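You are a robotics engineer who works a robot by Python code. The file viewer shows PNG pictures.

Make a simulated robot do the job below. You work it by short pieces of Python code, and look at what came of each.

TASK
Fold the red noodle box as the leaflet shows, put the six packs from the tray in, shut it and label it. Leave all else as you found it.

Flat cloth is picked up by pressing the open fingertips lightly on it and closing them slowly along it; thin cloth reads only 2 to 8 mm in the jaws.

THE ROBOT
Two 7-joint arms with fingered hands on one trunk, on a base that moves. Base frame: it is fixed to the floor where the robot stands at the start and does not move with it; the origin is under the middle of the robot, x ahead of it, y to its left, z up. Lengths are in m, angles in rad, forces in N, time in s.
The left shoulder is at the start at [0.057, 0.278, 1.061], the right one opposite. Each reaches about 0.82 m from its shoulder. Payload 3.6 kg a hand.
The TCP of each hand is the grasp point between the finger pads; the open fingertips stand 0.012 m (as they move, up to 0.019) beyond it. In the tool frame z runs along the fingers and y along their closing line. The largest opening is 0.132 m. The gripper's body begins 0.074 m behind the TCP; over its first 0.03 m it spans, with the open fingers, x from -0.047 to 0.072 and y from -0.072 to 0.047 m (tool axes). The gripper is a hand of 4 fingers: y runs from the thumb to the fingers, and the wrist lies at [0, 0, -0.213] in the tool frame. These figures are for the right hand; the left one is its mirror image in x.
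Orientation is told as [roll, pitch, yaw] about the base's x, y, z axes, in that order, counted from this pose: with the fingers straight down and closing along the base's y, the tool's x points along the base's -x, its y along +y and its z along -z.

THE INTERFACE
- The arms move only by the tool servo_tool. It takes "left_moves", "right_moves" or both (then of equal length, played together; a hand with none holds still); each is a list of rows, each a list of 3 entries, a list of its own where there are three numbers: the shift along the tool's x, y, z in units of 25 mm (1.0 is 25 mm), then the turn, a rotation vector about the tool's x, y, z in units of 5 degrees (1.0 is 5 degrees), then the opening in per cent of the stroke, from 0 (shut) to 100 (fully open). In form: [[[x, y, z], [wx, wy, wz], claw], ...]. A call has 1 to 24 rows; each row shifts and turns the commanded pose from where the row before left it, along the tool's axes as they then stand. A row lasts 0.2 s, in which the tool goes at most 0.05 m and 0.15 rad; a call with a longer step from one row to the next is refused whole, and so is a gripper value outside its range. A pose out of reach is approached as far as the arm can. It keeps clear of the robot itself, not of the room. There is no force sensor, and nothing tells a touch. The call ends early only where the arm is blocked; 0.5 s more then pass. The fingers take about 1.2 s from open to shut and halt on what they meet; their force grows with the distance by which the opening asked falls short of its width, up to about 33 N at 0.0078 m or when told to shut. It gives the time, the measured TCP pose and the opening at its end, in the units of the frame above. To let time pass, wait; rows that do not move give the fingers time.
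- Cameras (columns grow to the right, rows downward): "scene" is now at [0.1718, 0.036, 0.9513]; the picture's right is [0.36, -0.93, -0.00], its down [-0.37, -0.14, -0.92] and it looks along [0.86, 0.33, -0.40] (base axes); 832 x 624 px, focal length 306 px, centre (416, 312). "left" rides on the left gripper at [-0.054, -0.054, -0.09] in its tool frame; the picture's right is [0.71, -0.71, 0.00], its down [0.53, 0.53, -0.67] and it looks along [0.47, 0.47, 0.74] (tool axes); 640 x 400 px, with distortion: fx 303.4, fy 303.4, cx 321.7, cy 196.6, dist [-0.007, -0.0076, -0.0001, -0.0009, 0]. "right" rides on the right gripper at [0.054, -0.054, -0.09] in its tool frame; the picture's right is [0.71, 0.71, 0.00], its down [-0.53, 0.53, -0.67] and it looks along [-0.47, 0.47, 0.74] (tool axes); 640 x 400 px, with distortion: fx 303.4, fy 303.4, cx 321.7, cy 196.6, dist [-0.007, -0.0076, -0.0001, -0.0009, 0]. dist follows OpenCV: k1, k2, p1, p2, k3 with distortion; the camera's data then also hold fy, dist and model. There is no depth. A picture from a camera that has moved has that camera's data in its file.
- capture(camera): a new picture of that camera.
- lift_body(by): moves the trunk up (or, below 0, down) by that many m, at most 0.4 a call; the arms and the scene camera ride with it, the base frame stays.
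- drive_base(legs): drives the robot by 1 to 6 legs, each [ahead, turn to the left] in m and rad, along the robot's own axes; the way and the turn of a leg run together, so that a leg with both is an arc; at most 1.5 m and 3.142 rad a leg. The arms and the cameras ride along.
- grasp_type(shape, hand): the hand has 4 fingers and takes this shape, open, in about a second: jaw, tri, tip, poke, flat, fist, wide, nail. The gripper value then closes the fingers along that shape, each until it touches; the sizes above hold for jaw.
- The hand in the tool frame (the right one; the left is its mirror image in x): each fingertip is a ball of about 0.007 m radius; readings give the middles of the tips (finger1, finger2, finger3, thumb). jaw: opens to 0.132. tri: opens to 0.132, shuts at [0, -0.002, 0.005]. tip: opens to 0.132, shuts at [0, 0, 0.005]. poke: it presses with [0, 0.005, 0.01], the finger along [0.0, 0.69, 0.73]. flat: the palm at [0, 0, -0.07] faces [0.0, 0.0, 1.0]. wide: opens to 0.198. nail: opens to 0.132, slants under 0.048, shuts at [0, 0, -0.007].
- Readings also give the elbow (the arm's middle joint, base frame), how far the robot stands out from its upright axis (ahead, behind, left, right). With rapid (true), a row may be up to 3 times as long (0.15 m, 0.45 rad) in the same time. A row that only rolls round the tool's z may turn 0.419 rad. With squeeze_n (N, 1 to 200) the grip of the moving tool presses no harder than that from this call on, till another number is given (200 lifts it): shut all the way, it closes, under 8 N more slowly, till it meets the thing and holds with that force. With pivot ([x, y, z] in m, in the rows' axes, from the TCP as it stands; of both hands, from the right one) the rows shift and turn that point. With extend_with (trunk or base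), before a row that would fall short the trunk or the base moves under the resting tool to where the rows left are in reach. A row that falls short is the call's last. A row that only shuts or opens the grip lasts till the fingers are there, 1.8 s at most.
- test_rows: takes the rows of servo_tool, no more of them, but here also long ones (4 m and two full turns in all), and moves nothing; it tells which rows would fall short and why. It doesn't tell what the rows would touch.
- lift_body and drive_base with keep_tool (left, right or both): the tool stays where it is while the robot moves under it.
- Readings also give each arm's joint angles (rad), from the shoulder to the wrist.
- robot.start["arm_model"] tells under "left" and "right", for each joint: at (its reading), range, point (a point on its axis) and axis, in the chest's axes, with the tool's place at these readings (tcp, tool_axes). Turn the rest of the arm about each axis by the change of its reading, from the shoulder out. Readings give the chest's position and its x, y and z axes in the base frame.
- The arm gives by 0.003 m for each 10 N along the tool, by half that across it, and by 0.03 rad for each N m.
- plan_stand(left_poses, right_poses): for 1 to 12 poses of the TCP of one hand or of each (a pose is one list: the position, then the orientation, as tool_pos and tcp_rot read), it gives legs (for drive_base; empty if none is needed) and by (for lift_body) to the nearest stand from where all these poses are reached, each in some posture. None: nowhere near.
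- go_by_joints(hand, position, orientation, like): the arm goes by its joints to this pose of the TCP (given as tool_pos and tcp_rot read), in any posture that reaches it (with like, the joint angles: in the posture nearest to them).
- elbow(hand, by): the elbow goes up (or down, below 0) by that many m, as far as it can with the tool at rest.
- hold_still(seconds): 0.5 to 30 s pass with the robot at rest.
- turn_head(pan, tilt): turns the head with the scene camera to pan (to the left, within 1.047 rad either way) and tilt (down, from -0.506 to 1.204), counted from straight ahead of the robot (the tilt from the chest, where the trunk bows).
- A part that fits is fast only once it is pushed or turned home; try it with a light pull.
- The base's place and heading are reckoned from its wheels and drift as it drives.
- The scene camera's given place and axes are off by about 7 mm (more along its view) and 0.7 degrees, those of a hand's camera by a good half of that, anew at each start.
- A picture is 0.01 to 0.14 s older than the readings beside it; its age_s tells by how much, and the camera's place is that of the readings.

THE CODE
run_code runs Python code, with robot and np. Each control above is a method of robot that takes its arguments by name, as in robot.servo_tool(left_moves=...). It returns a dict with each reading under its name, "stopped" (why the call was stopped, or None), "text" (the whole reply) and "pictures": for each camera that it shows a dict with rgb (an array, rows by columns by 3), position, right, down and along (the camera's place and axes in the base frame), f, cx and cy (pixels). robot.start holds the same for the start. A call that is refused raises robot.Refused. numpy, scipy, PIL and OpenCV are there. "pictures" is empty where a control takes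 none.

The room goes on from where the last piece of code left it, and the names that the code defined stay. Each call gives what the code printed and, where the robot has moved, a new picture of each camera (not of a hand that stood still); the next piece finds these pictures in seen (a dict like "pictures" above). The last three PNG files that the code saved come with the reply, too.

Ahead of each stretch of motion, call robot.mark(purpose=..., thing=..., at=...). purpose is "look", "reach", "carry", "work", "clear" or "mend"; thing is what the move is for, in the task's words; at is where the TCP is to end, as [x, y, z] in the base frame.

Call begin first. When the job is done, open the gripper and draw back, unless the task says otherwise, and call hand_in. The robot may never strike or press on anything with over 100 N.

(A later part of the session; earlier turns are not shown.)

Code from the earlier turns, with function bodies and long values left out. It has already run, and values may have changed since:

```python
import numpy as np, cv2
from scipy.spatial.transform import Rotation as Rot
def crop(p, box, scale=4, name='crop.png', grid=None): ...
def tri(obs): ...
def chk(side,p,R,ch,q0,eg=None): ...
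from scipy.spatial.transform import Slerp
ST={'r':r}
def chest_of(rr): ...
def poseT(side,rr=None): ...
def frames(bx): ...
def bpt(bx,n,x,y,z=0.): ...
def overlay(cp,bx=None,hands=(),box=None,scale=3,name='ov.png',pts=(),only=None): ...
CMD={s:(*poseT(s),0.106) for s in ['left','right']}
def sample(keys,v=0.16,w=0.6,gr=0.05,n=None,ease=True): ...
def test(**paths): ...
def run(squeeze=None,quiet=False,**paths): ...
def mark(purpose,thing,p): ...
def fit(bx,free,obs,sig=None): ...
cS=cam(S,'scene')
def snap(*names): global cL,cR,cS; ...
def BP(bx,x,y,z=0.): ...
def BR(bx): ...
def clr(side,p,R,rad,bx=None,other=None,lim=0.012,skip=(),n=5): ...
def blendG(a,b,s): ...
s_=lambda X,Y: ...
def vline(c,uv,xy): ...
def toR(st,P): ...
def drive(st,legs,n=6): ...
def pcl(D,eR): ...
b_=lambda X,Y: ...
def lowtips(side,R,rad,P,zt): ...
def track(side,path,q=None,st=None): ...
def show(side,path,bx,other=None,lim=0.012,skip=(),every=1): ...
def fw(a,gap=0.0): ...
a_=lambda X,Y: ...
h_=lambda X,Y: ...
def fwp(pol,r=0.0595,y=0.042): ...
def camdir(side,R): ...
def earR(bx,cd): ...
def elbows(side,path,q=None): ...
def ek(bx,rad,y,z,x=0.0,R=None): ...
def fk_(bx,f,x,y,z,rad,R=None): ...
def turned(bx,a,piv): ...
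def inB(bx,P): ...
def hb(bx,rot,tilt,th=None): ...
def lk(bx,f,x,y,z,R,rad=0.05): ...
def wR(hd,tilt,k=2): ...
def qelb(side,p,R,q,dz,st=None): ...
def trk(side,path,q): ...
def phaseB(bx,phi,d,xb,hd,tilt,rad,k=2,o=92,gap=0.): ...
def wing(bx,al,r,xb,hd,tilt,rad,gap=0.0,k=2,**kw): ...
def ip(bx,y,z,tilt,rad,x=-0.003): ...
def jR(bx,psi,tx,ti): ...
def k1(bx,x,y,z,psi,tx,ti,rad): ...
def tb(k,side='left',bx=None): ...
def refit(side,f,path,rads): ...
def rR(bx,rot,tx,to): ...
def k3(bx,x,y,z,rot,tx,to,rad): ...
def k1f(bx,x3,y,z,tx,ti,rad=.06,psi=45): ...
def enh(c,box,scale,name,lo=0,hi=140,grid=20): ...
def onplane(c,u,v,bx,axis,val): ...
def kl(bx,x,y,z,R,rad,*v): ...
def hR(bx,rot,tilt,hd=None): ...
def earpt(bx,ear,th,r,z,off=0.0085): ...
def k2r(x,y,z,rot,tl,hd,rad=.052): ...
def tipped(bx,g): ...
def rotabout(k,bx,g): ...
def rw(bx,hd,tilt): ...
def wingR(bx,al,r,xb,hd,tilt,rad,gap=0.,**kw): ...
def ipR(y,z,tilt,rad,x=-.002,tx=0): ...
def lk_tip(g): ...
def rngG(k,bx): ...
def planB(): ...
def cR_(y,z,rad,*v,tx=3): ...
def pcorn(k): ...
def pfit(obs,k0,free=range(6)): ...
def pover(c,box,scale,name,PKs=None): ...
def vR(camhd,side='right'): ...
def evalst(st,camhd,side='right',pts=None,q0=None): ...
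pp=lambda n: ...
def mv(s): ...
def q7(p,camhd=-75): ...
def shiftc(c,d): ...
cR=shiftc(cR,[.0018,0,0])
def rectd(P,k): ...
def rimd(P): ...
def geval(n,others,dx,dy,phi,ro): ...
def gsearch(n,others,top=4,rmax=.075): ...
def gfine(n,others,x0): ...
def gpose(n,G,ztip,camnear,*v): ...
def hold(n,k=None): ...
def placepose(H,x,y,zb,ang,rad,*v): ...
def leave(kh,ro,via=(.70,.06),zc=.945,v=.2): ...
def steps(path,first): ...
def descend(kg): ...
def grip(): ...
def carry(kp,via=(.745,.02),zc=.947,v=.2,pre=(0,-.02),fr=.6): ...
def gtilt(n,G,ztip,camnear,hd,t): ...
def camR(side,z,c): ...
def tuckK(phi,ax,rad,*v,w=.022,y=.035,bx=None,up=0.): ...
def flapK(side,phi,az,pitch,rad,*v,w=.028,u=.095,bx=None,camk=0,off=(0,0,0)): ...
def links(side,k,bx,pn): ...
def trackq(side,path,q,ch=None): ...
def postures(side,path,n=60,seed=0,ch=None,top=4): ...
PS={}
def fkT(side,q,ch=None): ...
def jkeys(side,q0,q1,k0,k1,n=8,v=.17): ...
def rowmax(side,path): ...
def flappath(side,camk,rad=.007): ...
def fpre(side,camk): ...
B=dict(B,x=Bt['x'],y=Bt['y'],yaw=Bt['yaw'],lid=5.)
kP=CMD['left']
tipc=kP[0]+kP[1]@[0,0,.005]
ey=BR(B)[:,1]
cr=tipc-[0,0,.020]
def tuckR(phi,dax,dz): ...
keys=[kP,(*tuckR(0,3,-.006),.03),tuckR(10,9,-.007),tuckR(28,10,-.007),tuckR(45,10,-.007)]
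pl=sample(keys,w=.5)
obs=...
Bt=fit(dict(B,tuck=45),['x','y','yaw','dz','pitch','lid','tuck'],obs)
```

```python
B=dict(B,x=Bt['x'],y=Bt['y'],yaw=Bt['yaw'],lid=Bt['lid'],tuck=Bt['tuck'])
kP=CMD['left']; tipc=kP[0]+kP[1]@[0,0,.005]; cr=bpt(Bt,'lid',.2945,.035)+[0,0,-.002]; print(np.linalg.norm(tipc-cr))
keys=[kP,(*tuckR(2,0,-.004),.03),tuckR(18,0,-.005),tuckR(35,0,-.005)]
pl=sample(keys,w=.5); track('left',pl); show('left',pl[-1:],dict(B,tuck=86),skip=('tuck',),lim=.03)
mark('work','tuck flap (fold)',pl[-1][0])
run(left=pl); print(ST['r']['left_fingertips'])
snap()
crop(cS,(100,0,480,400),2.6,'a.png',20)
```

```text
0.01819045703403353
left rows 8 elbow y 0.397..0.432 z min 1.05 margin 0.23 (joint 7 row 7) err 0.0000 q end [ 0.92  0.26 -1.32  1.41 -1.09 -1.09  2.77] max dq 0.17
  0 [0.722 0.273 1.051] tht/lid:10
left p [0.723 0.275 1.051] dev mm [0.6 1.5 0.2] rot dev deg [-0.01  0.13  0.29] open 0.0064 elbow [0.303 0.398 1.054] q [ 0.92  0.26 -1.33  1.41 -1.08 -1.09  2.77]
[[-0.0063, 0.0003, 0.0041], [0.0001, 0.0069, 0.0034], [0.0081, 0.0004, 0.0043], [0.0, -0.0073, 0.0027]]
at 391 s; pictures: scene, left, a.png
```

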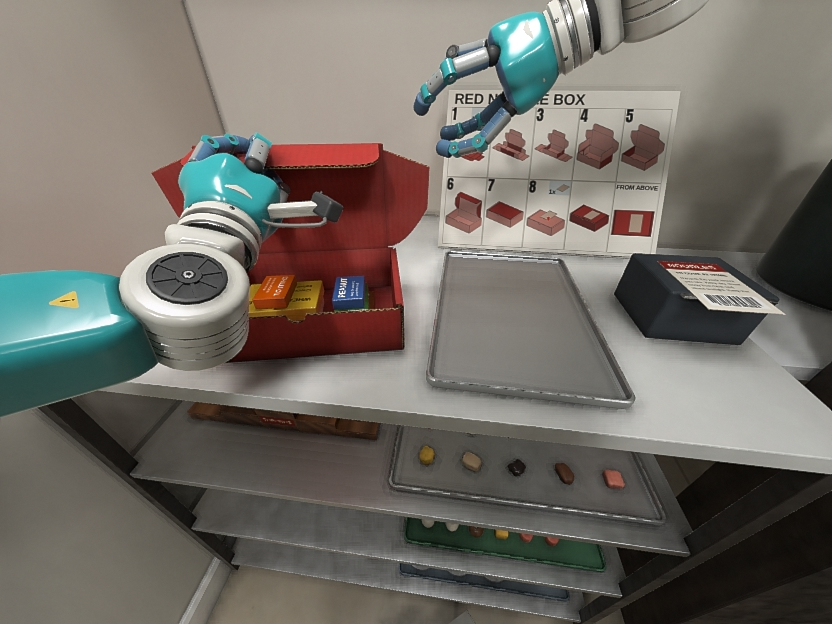

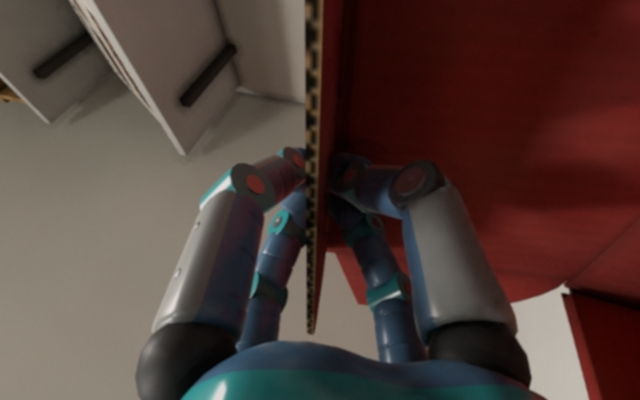

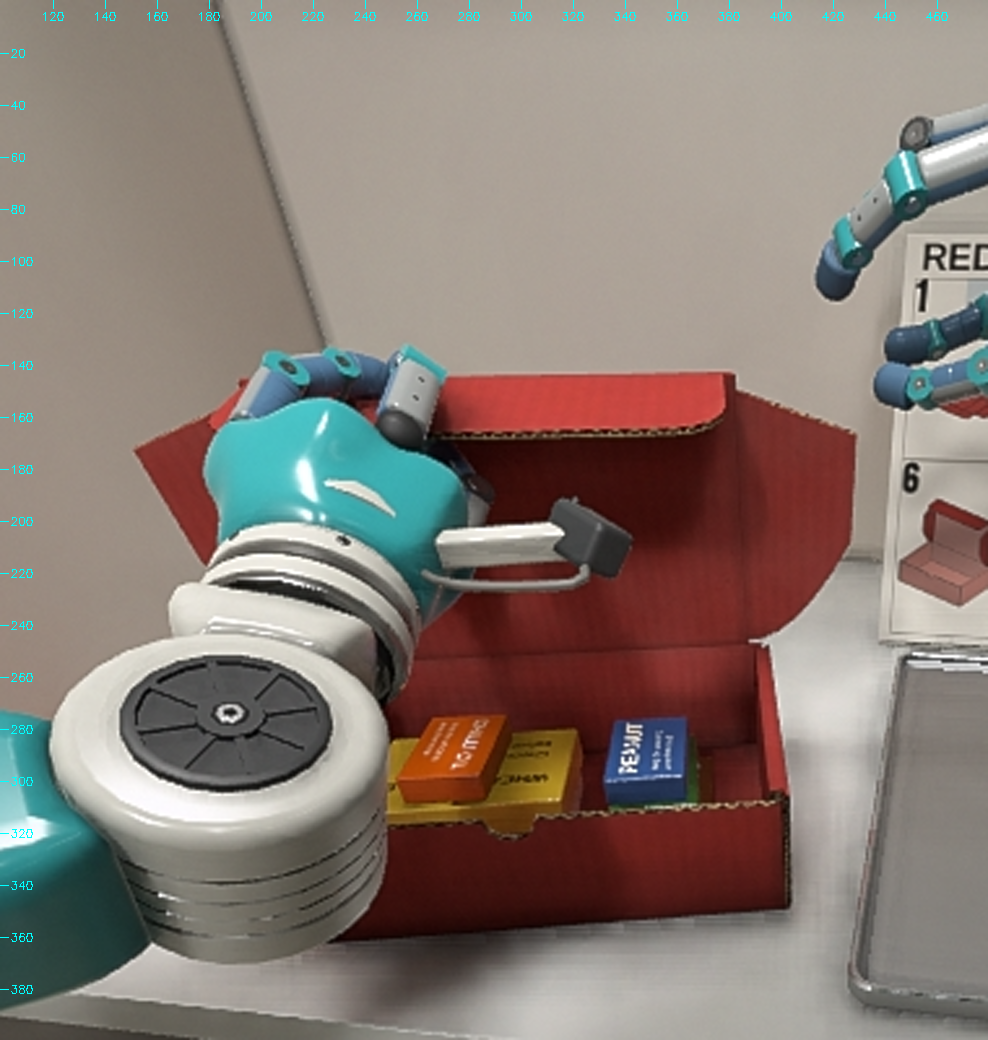

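```python
obs=[(cS,{'bFR':(402.5,348.5),'fTR':(401,307.5),'V':(388,245.5),'lTR':(382,143),'DLf':(151.5,173),'Df':(429,167),('tuck',.3535,-.088):(368,165.5),'nR':(304.5,313.5)}),
     (cL,{'bTL':(566,288)})]
Bt=fit(dict(B,tuck=88),['x','y','yaw','dz','lid','tuck'],obs)
kP=CMD['left']; tipc=kP[0]+kP[1]@[0,0,.005]; cr=bpt(Bt,'lid',.2945,.035)+[0,0,-.002]
kback=tuckR(-44,0,.004)
B=dict(B,x=Bt['x'],y=Bt['y'],yaw=Bt['yaw'],lid=8.,tuck=44)
FP=[(0,0,24,30),(0,0,33,30),(0,22,55,30),(0,45,78,30),(0,70,80,30),(0,92,76,30),(15,92,72,25),(30,92,67,19),(45,92,62,13)]
kLpre=flapK('left',0,28,30,.03,w=.04,u=.168,camk=1)
kout=(kback[0]-.05*kback[1][:,2],kback[1],.03,.1)
q=track('left',sample([kP,kback,(kback[0],kback[1],.03),kout]))
PS['left',1]=postures('left',sample([kLpre]+flappath('left',1)),n=60,top=3)
```

```text
{'x': 0.7027, 'y': 0.2299, 'yaw': 13.1864, 'back': 86.5, 'lid': 16.2032, 'front': 86.5, 'ebL': 90, 'efL': 90, 'oL': 90, 'sL': 82, 'iL': 97, 'ebR': 90, 'efR': 90, 'oR': 87.8773, 'sR': 82, 'iR': 97, 'tuck': 89.1632, 'dz': 0.0018} res [-0.4  0.4 -0.7 -0.8  0.7  0.6  0.5  0.2 -1.  -0.7  0.1 -0.8 -2.4  0.1  1.  -1.   1.3 -0. ]
left rows 13 elbow y 0.401..0.444 z min 1.06 margin 0.30 (joint 7 row 0) err 0.0000 q end [ 1.15  0.41 -1.1   1.9   0.19 -1.39  2.06] max dq 0.20
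  m 0.15 dq 0.49 q0 [ 1.18  0.29 -0.35  0.62  1.6  -1.3   0.77] q1 [ 0.44  0.36 -0.57  1.6   0.93 -0.43  2.12] el0 [0.35 0.42 1.15] el1 [0.18 0.4  0.98]
  m 0.05 dq 0.49 q0 [ 1.19  0.32 -0.46  0.62 -1.44  1.27 -2.38] q1 [ 0.5   0.45 -0.7   1.6  -2.3   0.33 -0.81] el0 [0.34 0.43 1.16] el1 [0.18 0.43 0.99]
  m 0.03 dq 0.49 q0 [ 1.17  0.11  0.24  0.62 -2.12  1.49 -2.42] q1 [ 0.45  0.38 -0.6   1.6  -2.23  0.4  -0.98] el0 [0.36 0.39 1.14] el1 [0.18 0.4  0.98]
at 391 s; pictures: none, as the robot has not moved
```

```python
FP=[(0,0,34,32),(0,20,42,32),(0,45,62,32),(0,70,80,32),(0,92,90,32),(15,92,85,26),(30,92,77,19),(44,92,68,12)]
kLpre=flapK('left',0,34,32,.03,w=.04,u=.168,camk=1)
kR1=flapK('right',0,34,32,.03,w=.04,u=.15,camk=0)
PS['left',1]=postures('left',sample([kLpre]+flappath('left',1)),n=60,top=3)
pr=sample([CMD['right'],kR1]+flappath('right',0)); track('right',pr); print(elbows('right',pr))
kl_=flappath('left',1,.0105); kr_=flappath('right',0,.0105)
for (l,p,a,g),k1_,k2_ in zip(FP,kl_,kr_):
    bx=dict(B,lid=B['lid']+l,dL=p,dR=p,tuck=44)
    print((l,p,a,g),'d %.3f'%chk('left',*k1_[:2],chest_of(ST['r']),PS['left',1][0][1][0])[3],links('left',k1_,bx,'dL'),'L',clr('left',*k1_,bx,other=('right',*k2_),skip=('dL',),lim=.015),'| R',clr('right',*k2_,bx,skip=('dR',),lim=.015))
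qg=PS['left',1][0][1][0]
jk=jkeys('left',q,qg,kout,kLpre); show('left',[k[:3] for k in jk],B,lim=.03); print(np.array([k[0] for k in jk]).round(3))
```

```text
m 0.39 dq 0.26 q0 [ 1.45  0.59 -1.53  0.88 -0.41  0.78 -2.53] q1 [ 1.38  0.64 -2.02  1.65 -0.79 -0.8  -1.32] el0 [0.32 0.47 1.23] el1 [0.3  0.49 1.2 ]
  m 0.27 dq 0.20 q0 [ 1.07  0.25 -0.19  0.86  1.32 -1.3   0.91] q1 [ 0.36  0.25 -0.49  1.64  0.66 -0.46  2.21] el0 [0.33 0.42 1.12] el1 [0.17 0.36 0.96]
  m 0.03 dq 0.24 q0 [ 1.14 -0.09  0.62  0.87  0.56 -1.6   0.69] q1 [ 0.27 -0.02 -0.22  1.63  0.77 -0.66  1.77] el0 [0.37 0.34 1.12] el1 [0.19 0.29 0.94]
right rows 20 elbow y -0.334..-0.124 z min 1.20 margin 0.28 (joint 6 row 18) err 0.0001 q end [ 1.38  0.6  -2.14  2.06 -0.21 -1.73  0.12] max dq 0.18
[-0.334 -0.304 -0.289 -0.28  -0.276 -0.27  -0.261 -0.246 -0.229 -0.211 -0.193 -0.174 -0.156 -0.142 -0.129 -0.125 -0.124 -0.124 -0.126 -0.126]
(0, 0, 34, 32) d 0.578 0.8 L tht/lid:12 | R f3t/lid:12
(0, 20, 42, 32) d 0.546 3.7 L tht/lid:13 | R f3t/lid:13
(0, 45, 62, 32) d 0.490 4.6 L tht/lid:13 | R f3t/lid:13
(0, 70, 80, 32) d 0.463 5.9 L tht/lid:14 | R f3t/lid:14
(0, 92, 90, 32) d 0.461 7.4 L tht/lid:14 | R f3t/lid:14
(15, 92, 85, 26) d 0.438 6.3 L tht/lid:13 | R f3t/lid:13
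(30, 92, 77, 19) d 0.432 4.4 L thp/tuck:11 f1t/lid:12 | R f3p/tuck:11 tht/lid:12
(44, 92, 68, 12) d 0.450 1.9 L thp/tuck:4 tht/lid:11 | R f3p/tuck:4 f3t/lid:11
  0 [0.722 0.266 1.103] f3t/tuck:-9
  1 [0.753 0.271 1.113] tht/tuck:-9 tht/lid:18
  2 [0.775 0.278 1.119] f1m/tuck:-7 f1t/lid:17
  3 [0.787 0.288 1.12 ] palm/tuck:-8 f1p/lid:7
  4 [0.789 0.302 1.115] f2p/tuck:-7 f2m/lid:16
  5 [0.78  0.323 1.104] f2m/tuck:-8 f2m/lid:-4 f2p/dL:5
  6 [0.761 0.353 1.091] f3t/tuck:-8 f3t/lid:5 f3t/dL:17
  7 [0.732 0.392 1.08 ] tht/tuck:17 f3t/dL:17 wristb/wall:49
[[0.722 0.266 1.103]
 [0.753 0.271 1.113]
 [0.775 0.278 1.119]
 [0.787 0.288 1.12 ]
 [0.789 0.302 1.115]
 [0.78  0.323 1.104]
 [0.761 0.353 1.091]
 [0.732 0.392 1.08 ]]
at 391 s; pictures: none, as the robot has not moved
```

```python
qg=PS['left',1][1][1][0]
Rm=Slerp([0,1],Rot.from_matrix([kout[1],kLpre[1]])); print(np.degrees(np.linalg.norm(Rot.from_matrix(kout[1].T@kLpre[1]).as_rotvec())))
print(inB(B,kout[0]),inB(B,kLpre[0]))
kout=(kback[0]-.055*kback[1][:,2],kback[1],.03,.1)
v1=(BP(B,-.015,.10,.255),Rm(.35).as_matrix(),.03,.14); v2=(BP(B,.025,.155,.25),Rm(.75).as_matrix(),.03,.12)
p1=sample([kP,kback],w=.6); p2=sample([(kback[0],kback[1],.03),kout,v1,v2,(*kLpre,.1)],w=.62)
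q=track('left',p1); q=track('left',p2,q); print(elbows('left',p1+p2)); show('left',p2,B,lim=.02)
```

```text
60.272862265344145
[[-0.013  0.037  0.25 ]] [[0.065 0.151 0.239]]
left rows 8 elbow y 0.401..0.430 z min 1.06 margin 0.30 (joint 7 row 0) err 0.0000 q end [ 1.16  0.36 -1.12  1.69  0.18 -1.23  2.04] max dq 0.20
left rows 13 elbow y 0.432..0.514 z min 1.13 margin 0.56 (joint 4 row 4) err 0.0002 q end [ 1.19  0.49 -0.72  0.91  1.84 -1.07  0.95] max dq 0.25
[0.401 0.409 0.416 0.422 0.426 0.429 0.43  0.429 0.432 0.438 0.443 0.452 0.472 0.491 0.504 0.512 0.514 0.509 0.497 0.479 0.465]
  0 [0.714 0.268 1.075] f2t/tuck:-9
  1 [0.696 0.263 1.085] f1t/tuck:1
  2 [0.681 0.262 1.092] f1t/tuck:17
  6 [0.666 0.332 1.096] f1t/tuck:19
  11 [0.721 0.391 1.083] tht/tuck:18
  12 [0.732 0.392 1.08 ] tht/tuck:17 f3t/dL:17 wristb/wall:49
at 391 s; pictures: none, as the robot has not moved
```

```python
mark('clear','tuck flap',kout[0])
run(left=p1,quiet=True); run(left=[(kback[0],kback[1],.03)],quiet=True)
kRpre=flapK('right',0,34,32,.03,w=.04,u=.168,camk=0)
pr=sample([CMD['right'],kRpre],v=.05); pr=[CMD['right']]*(len(p2)-len(pr))+[(a,b,.032) for a,b,c in pr]
mark('reach','both dust flaps',kLpre[0])
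run(left=p2,right=pr)
snap()
overlay(cS,B,box=(60,0,620,400),scale=2.2,name='a.png',only=['lid','tuck','dL','dR','front'],hands=[('left',*poseT('left'),.03),('right',*poseT('right'),.032)])
overlay(cR,B,scale=2,name='b.png',only=['lid','tuck','dL','dR','front'])
overlay(cL,B,scale=2,name='c.png',only=['lid','tuck','dL','dR','front'])
```

```text
left p [0.731 0.393 1.079] dev mm [-0.3  1.1 -0.9] rot dev deg [-0.05 -0.02  0.17] open 0.0455 elbow [0.311 0.468 1.161] q [ 1.17  0.48 -0.69  0.93  1.81 -1.08  0.96]
right p [0.802 0.097 1.08 ] dev mm [ 1.  -1.  -0.4] rot dev deg [ 0.23  0.14 -0.19] open 0.0489 elbow [ 0.69  -0.299  1.367] q [ 1.86  1.29 -2.2   2.05 -0.17 -0.26 -0.7 ]
at 399 s; pictures: scene, right, left, a.png, b.png, c.png
```

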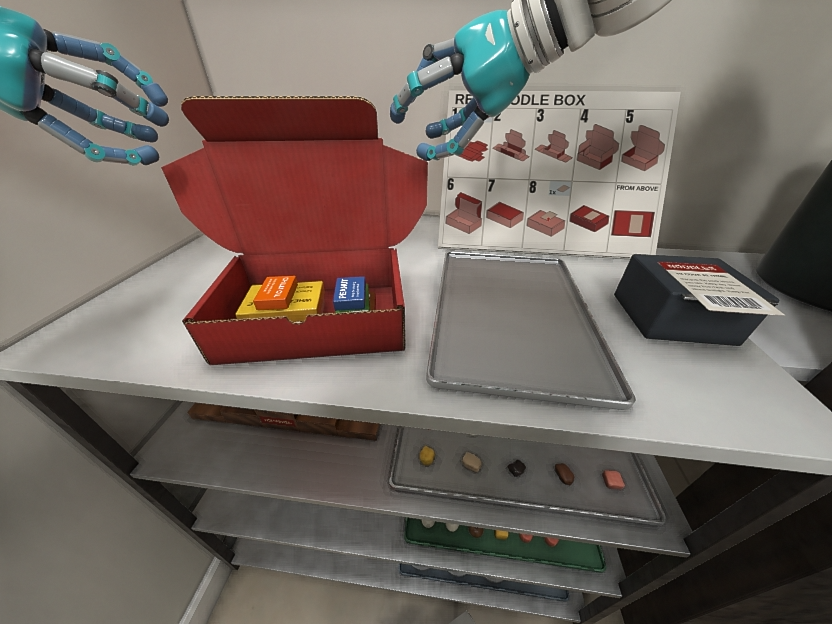

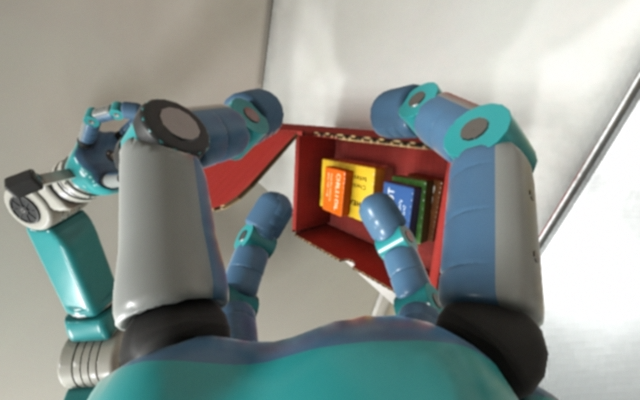

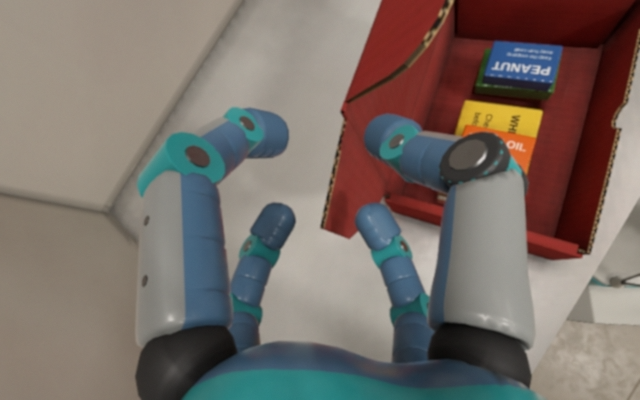

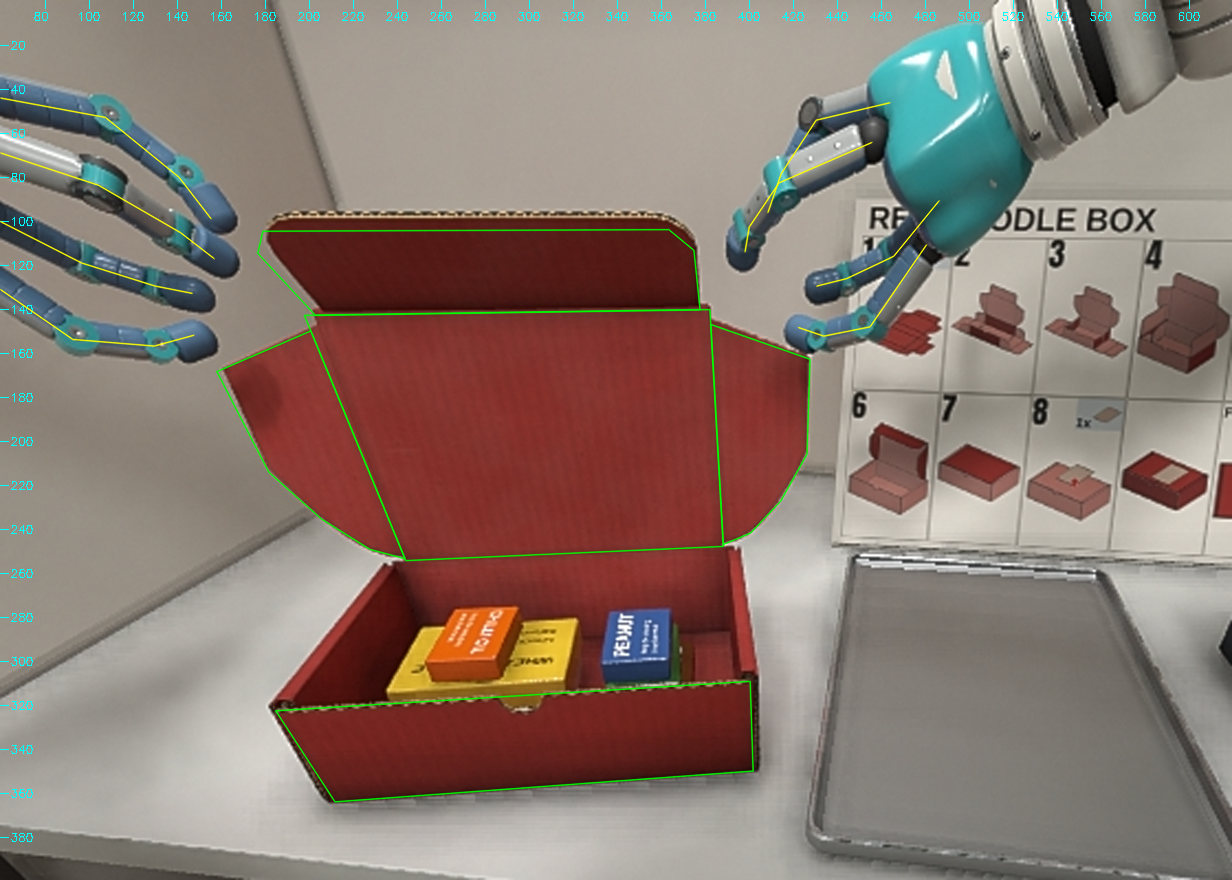

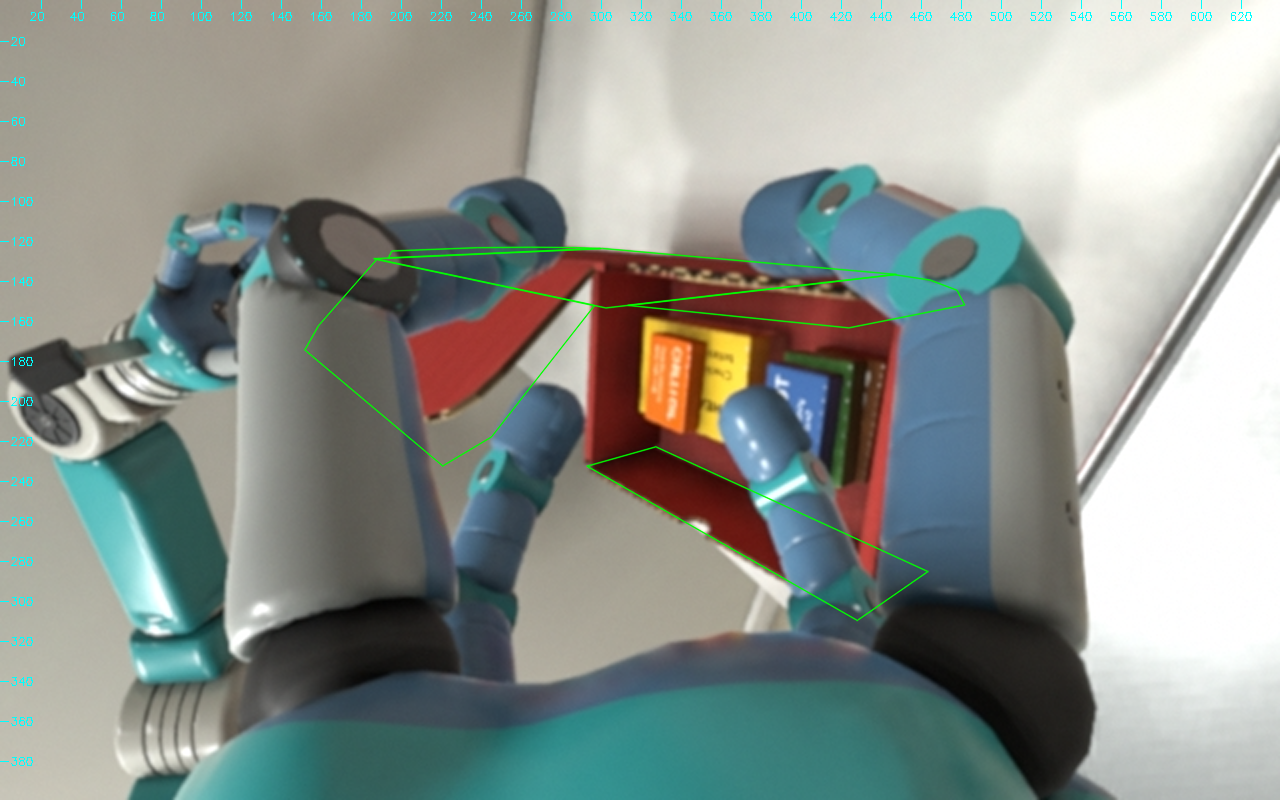

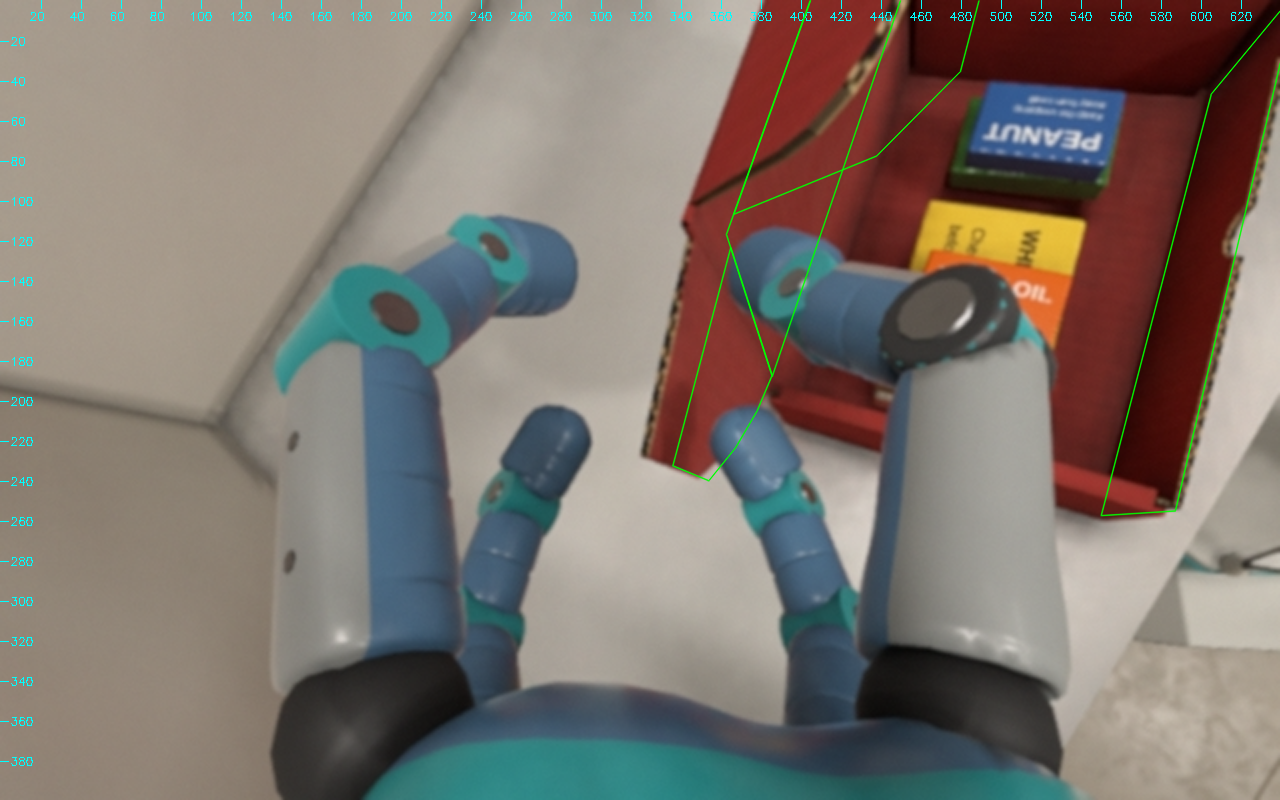

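```python
oS={'bFL':(210,364),'fTL':(184,322),'bFR':(403.5,350),'fTR':(402,309),'VL':(242,253),'V':(387.5,246.5),'lTL':(202.5,141.5),'lTR':(381.5,138.5),'DLf':(161.5,166),'Df':(427.5,161)}
oL={'DLf':(321.5,226.5),'lTL':(341.5,108),('tuck',.3535,.085):(446,8)}
oR={'Df':(313,133),'fTL':(293,232)}
Bt=fit(dict(B,lid=5,tuck=38),['x','y','yaw','dz','lid','tuck'],[(cS,oS),(cL,oL),(cR,oR)])
for b in (Bt,):
    overlay(cL,b,scale=2,name='c.png',only=['lid','tuck','dL','dR','front']); overlay(cR,b,scale=2,name='b.png',only=['lid','tuck','dL','dR','front'])
print('L corner',tri([(cS,161.5,166),(cL,321.5,226.5)]),bpt(Bt,'dL',.2665,.1645))
print('R corner',tri([(cS,427.5,161),(cR,313,133)]),bpt(Bt,'dR',.2665,-.1645))
```

```text
{'x': 0.702, 'y': 0.2284, 'yaw': 13.8893, 'back': 86.5, 'lid': 2.6974, 'front': 86.5, 'ebL': 90, 'efL': 90, 'oL': 90, 'sL': 82, 'iL': 97, 'ebR': 90, 'efR': 90, 'oR': 87.8773, 'sR': 82, 'iR': 97, 'tuck': 47.5509, 'dz': 0.0024} res [  0.6   0.7   0.9  -0.4   0.2  -1.1   0.1  -2.3   0.    0.5   1.3  -0.3  -1.4  -3.    0.3  -2.7  -0.1  -0.7  -1.4  -1.7   1.5  -0.5  -0.4   1.6  -0.8   1.1 111.8   4.   -0.8   2.3]
L corner (array([0.743, 0.409, 1.032]), [0.1384941024436166, 0.33968815360357796]) [0.743 0.408 1.033]
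R corner (array([0.81 , 0.101, 1.053]), [21.225826628338382, 57.030755786626486]) [0.821 0.088 1.033]
at 399 s; pictures: c.png, b.png
```

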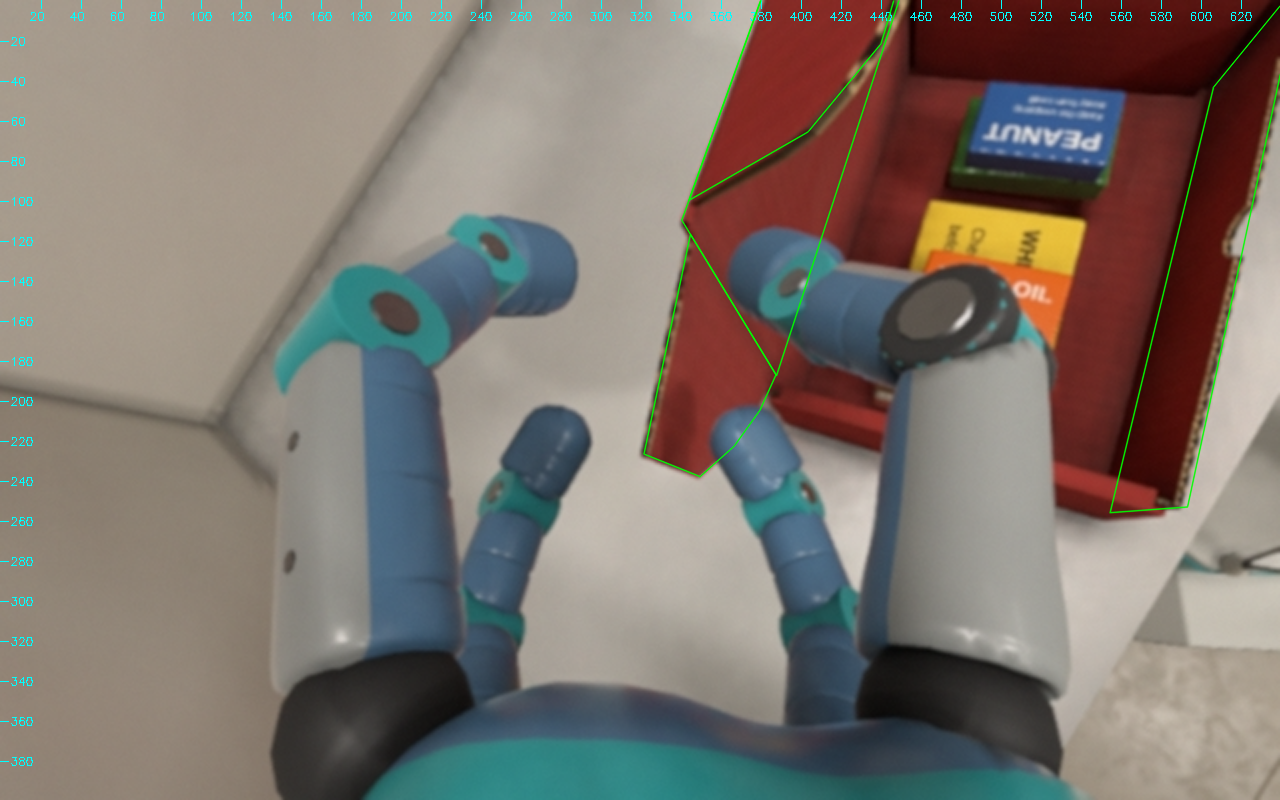

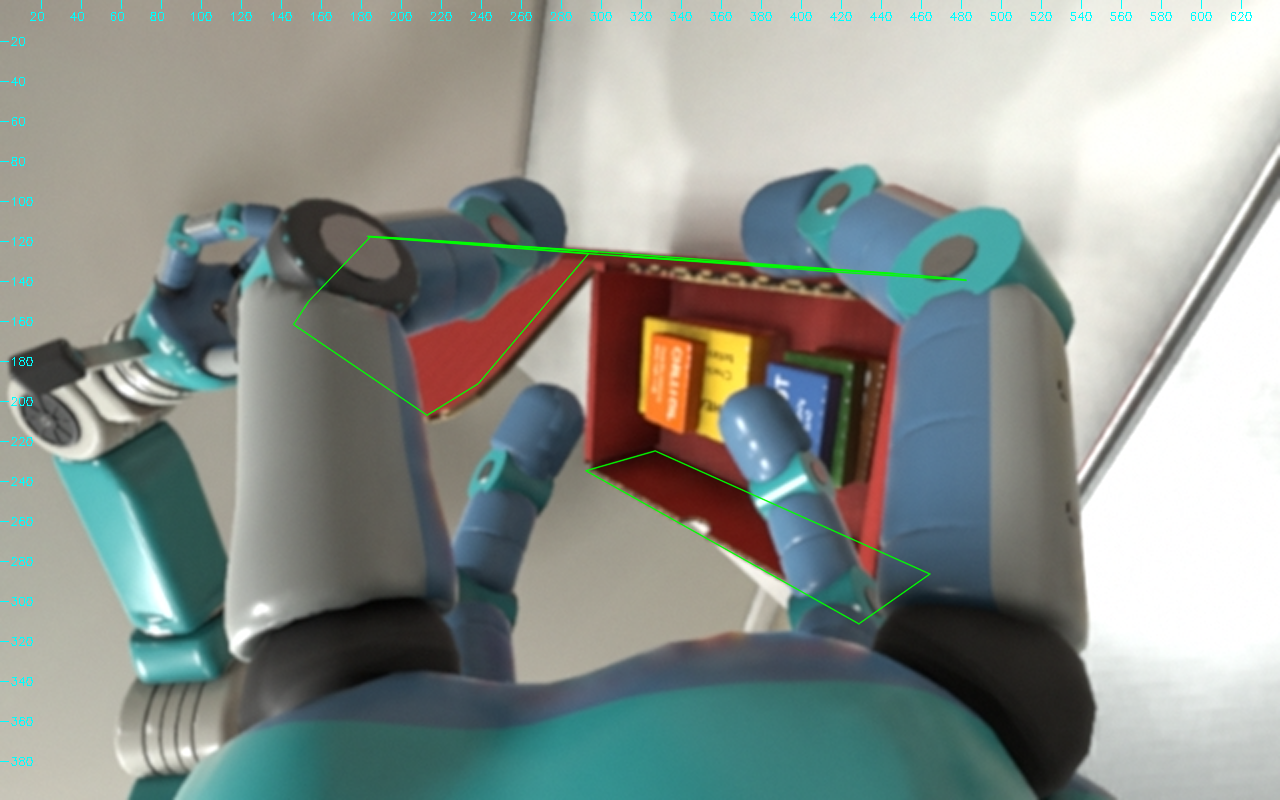

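```python
B=dict(B,x=Bt['x'],y=Bt['y'],yaw=Bt['yaw'],lid=2.9,tuck=47.)
FP=[(0,0,32,32),(0,20,42,32),(0,45,62,32),(0,70,80,32),(0,92,90,32),(17,92,85,26),(33,92,77,19),(48,92,68,12)]
def desc(side,camk):
    ks=[CMD[side],(*flapK(side,0,32,32,.03,w=.04,u=.152,camk=camk,off=(-.002,0,0)),.06),(*flapK(side,0,32,32,.03,w=.03,u=.097,camk=camk,off=(-.002,0,0)),.08)]
    return [(a,b,CMD[side][2]) for a,b,c in sample(ks,n=8)]
dl,dr=desc('left',1),desc('right',0)
show('left',dl,B,lim=.012); show('right',dr,B,lim=.012); ql=track('left',dl); qr=track('right',dr)
print(test(left=dl,right=dr))
```

```text
2 [0.742 0.394 1.062] f3t/dL:11
  3 [0.742 0.393 1.052] f2t/dL:9
  4 [0.743 0.391 1.041] f2t/dL:8
  5 [0.743 0.389 1.029] f2t/dL:8
  6 [0.743 0.386 1.017] f1t/dL:7
  7 [0.743 0.384 1.01 ] f2t/dL:7
  3 [0.814 0.102 1.054] f1t/dR:10
  4 [0.814 0.104 1.043] f1t/dR:9
  5 [0.813 0.107 1.03 ] f1t/dR:9
  6 [0.812 0.109 1.017] f1t/dR:9
  7 [0.811 0.11  1.01 ] f1t/dR:8
left rows 8 elbow y 0.430..0.458 z min 1.14 margin 0.63 (joint 4 row 7) err 0.0002 q end [ 1.15  0.34 -0.69  0.66  1.84 -1.06  0.82] max dq 0.07
right rows 8 elbow y -0.301..-0.289 z min 1.30 margin 0.40 (joint 3 row 0) err 0.0002 q end [ 1.5   1.21 -1.95  1.89 -0.31 -0.23 -0.63] max dq 0.06
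every row is in reach
left fingertips at the last pose, as now bent (base frame): [[0.832, 0.202, 1.028], [0.831, 0.227, 0.994], [0.794, 0.211, 0.983], [0.795, 0.187, 1.016]]
right fingertips at the last pose, as now bent (base frame): [[0.838, -0.09, 0.994], [0.797, -0.075, 0.983], [0.798, -0.048, 1.019], [0.838, -0.064, 1.03]]
at 399 s; pictures: scene
```

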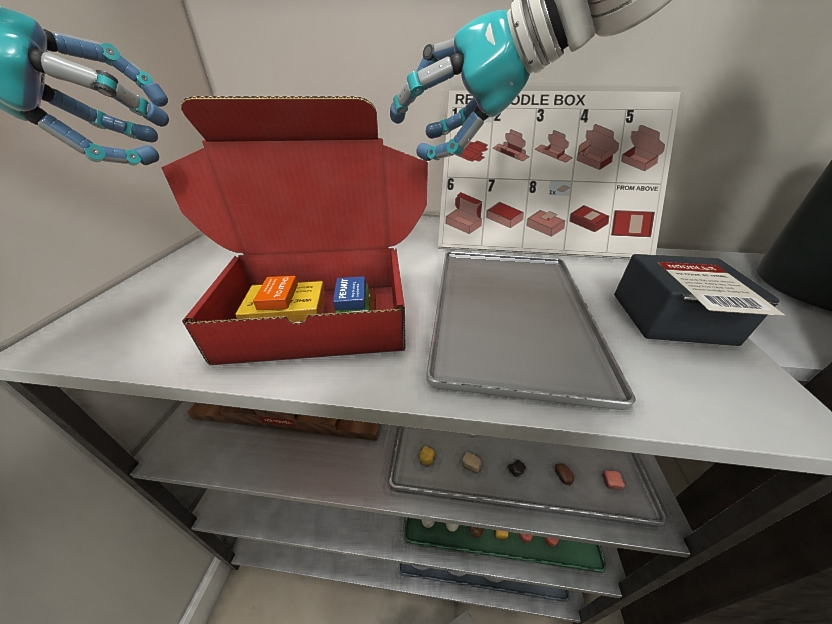

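```python
mark('reach','both dust flaps',dl[-1][0])
run(left=dl,right=dr)
run(left=[(*CMD['left'][:2],.007)],right=[(*CMD['right'][:2],.007)],squeeze=16); print(ST['r']['left_fingertips'],ST['r']['right_fingertips'])
snap()
overlay(cS,B,box=(60,0,620,400),scale=2.2,name='a.png',only=['lid','tuck','dL','dR','front'])
```

```text
left p [0.743 0.386 1.009] dev mm [ 0.1  1.7 -0.4] rot dev deg [0.15 0.19 0.33] open 0.0455 elbow [0.335 0.431 1.141] q [ 1.15  0.34 -0.67  0.67  1.82 -1.07  0.83]
right p [0.811 0.11  1.009] dev mm [ 0.1 -0.4 -0.8] rot dev deg [ 0.04  0.09 -0.22] open 0.0489 elbow [ 0.713 -0.29   1.298] q [ 1.51  1.21 -1.95  1.9  -0.3  -0.24 -0.64]
left p [0.743 0.386 1.008] dev mm [-0.4  1.9 -1.2] rot dev deg [-0.    0.25  0.04] open 0.0054 elbow [0.335 0.431 1.141] q [ 1.15  0.34 -0.67  0.67  1.82 -1.07  0.83]
right p [0.811 0.109 1.007] dev mm [-0.4 -1.1 -2.2] rot dev deg [0.   0.32 0.02] open 0.0083 elbow [ 0.709 -0.292  1.297] q [ 1.51  1.21 -1.95  1.9  -0.3  -0.23 -0.64]
[[-0.01, -0.0004, 0.0044], [0.0, 0.0095, 0.0051], [0.0108, 0.0001, 0.006], [-0.0001, -0.0077, 0.0052]] [[0.0083, -0.0001, 0.0051], [-0.0004, 0.0118, 0.0047], [-0.0108, -0.0001, 0.0055], [-0.0001, -0.0094, 0.0038]]
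at 403 s; pictures: scene, right, left, a.png
```

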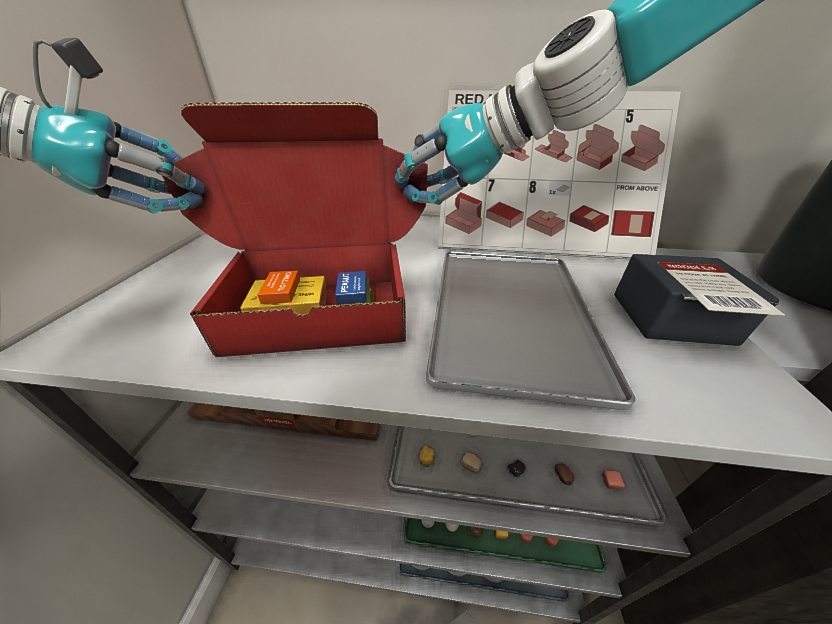

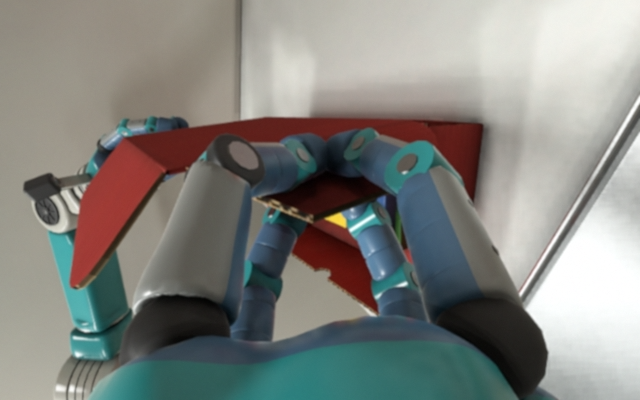

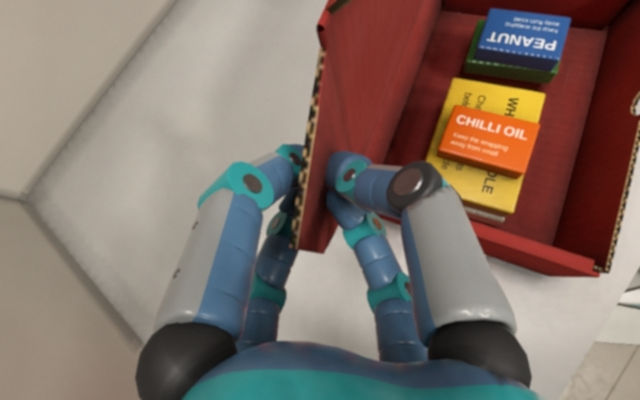

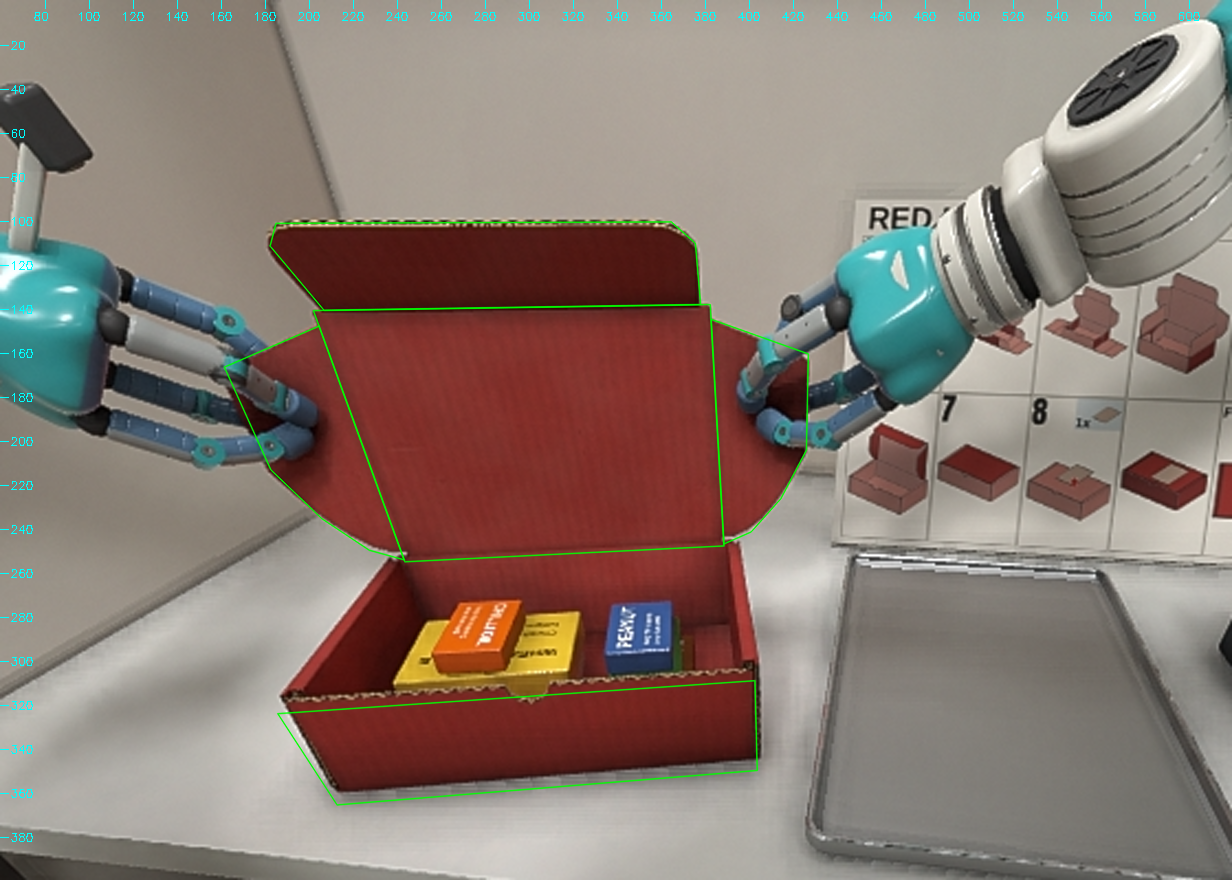

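```python
oS={'bFL':(214.5,357.5),'fTL':(191.5,315),'bFR':(404.5,343.5),'fTR':(403,304),'VL':(245,249.5),'V':(389.5,243),'lTL':(202.5,142),'lTR':(382,139),'Df':(427,162)}
oL={'DLf':(291.5,247),'fTL':(609,273),'lTL':(318,26)}
oR={'Df':(311,220),'bBR':(484,123),'lTR':(166,173)}
Bt=fit(dict(B,lid=8,dL=12,dR=12),['x','y','yaw','dz','lid','dL','dR'],[(cS,oS),(cL,oL),(cR,oR)])
overlay(cL,Bt,scale=2,name='c.png',only=['lid','tuck','dL','dR','front']); overlay(cR,Bt,scale=2,name='b.png',only=['lid','tuck','dL','dR','front','back'])
def pinchuw(side,bx):
    pn='dL' if side=='left' else 'dR'; Rn,tn=frames(bx)[pn]; p,R=poseT(side); l=Rn.T@(p+R@[0,0,.005]-tn); return np.round([l[0]-.1455,abs(l[1])-.1075,l[2]],4)
print(pinchuw('left',Bt),pinchuw('right',Bt))
```

```text
{'x': 0.7159, 'y': 0.2319, 'yaw': 13.6325, 'back': 86.5, 'lid': 8.5846, 'front': 86.5, 'ebL': 90, 'efL': 90, 'oL': 90, 'sL': 82, 'iL': 97, 'ebR': 90, 'efR': 90, 'oR': 87.8773, 'sR': 82, 'iR': 97, 'tuck': 47.0, 'dL': 7.8887, 'dR': 11.965, 'dz': -0.0005} res [ 1.5  0.1  0.5  0.3 -1.8 -0.3 -1.9 -2.1  1.1  1.3 -0.7  1.1 -0.3 -0.5  0.4 -0.2 -0.4  2.4  0.3 -7.1 -0.6  0.5  0.9 -0.1 -1.3 -0.1 -4.4  2.4  0.2 -0.8]
[0.097 0.033 0.003] [0.096 0.032 0.   ]
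at 403 s; pictures: c.png, b.png
```

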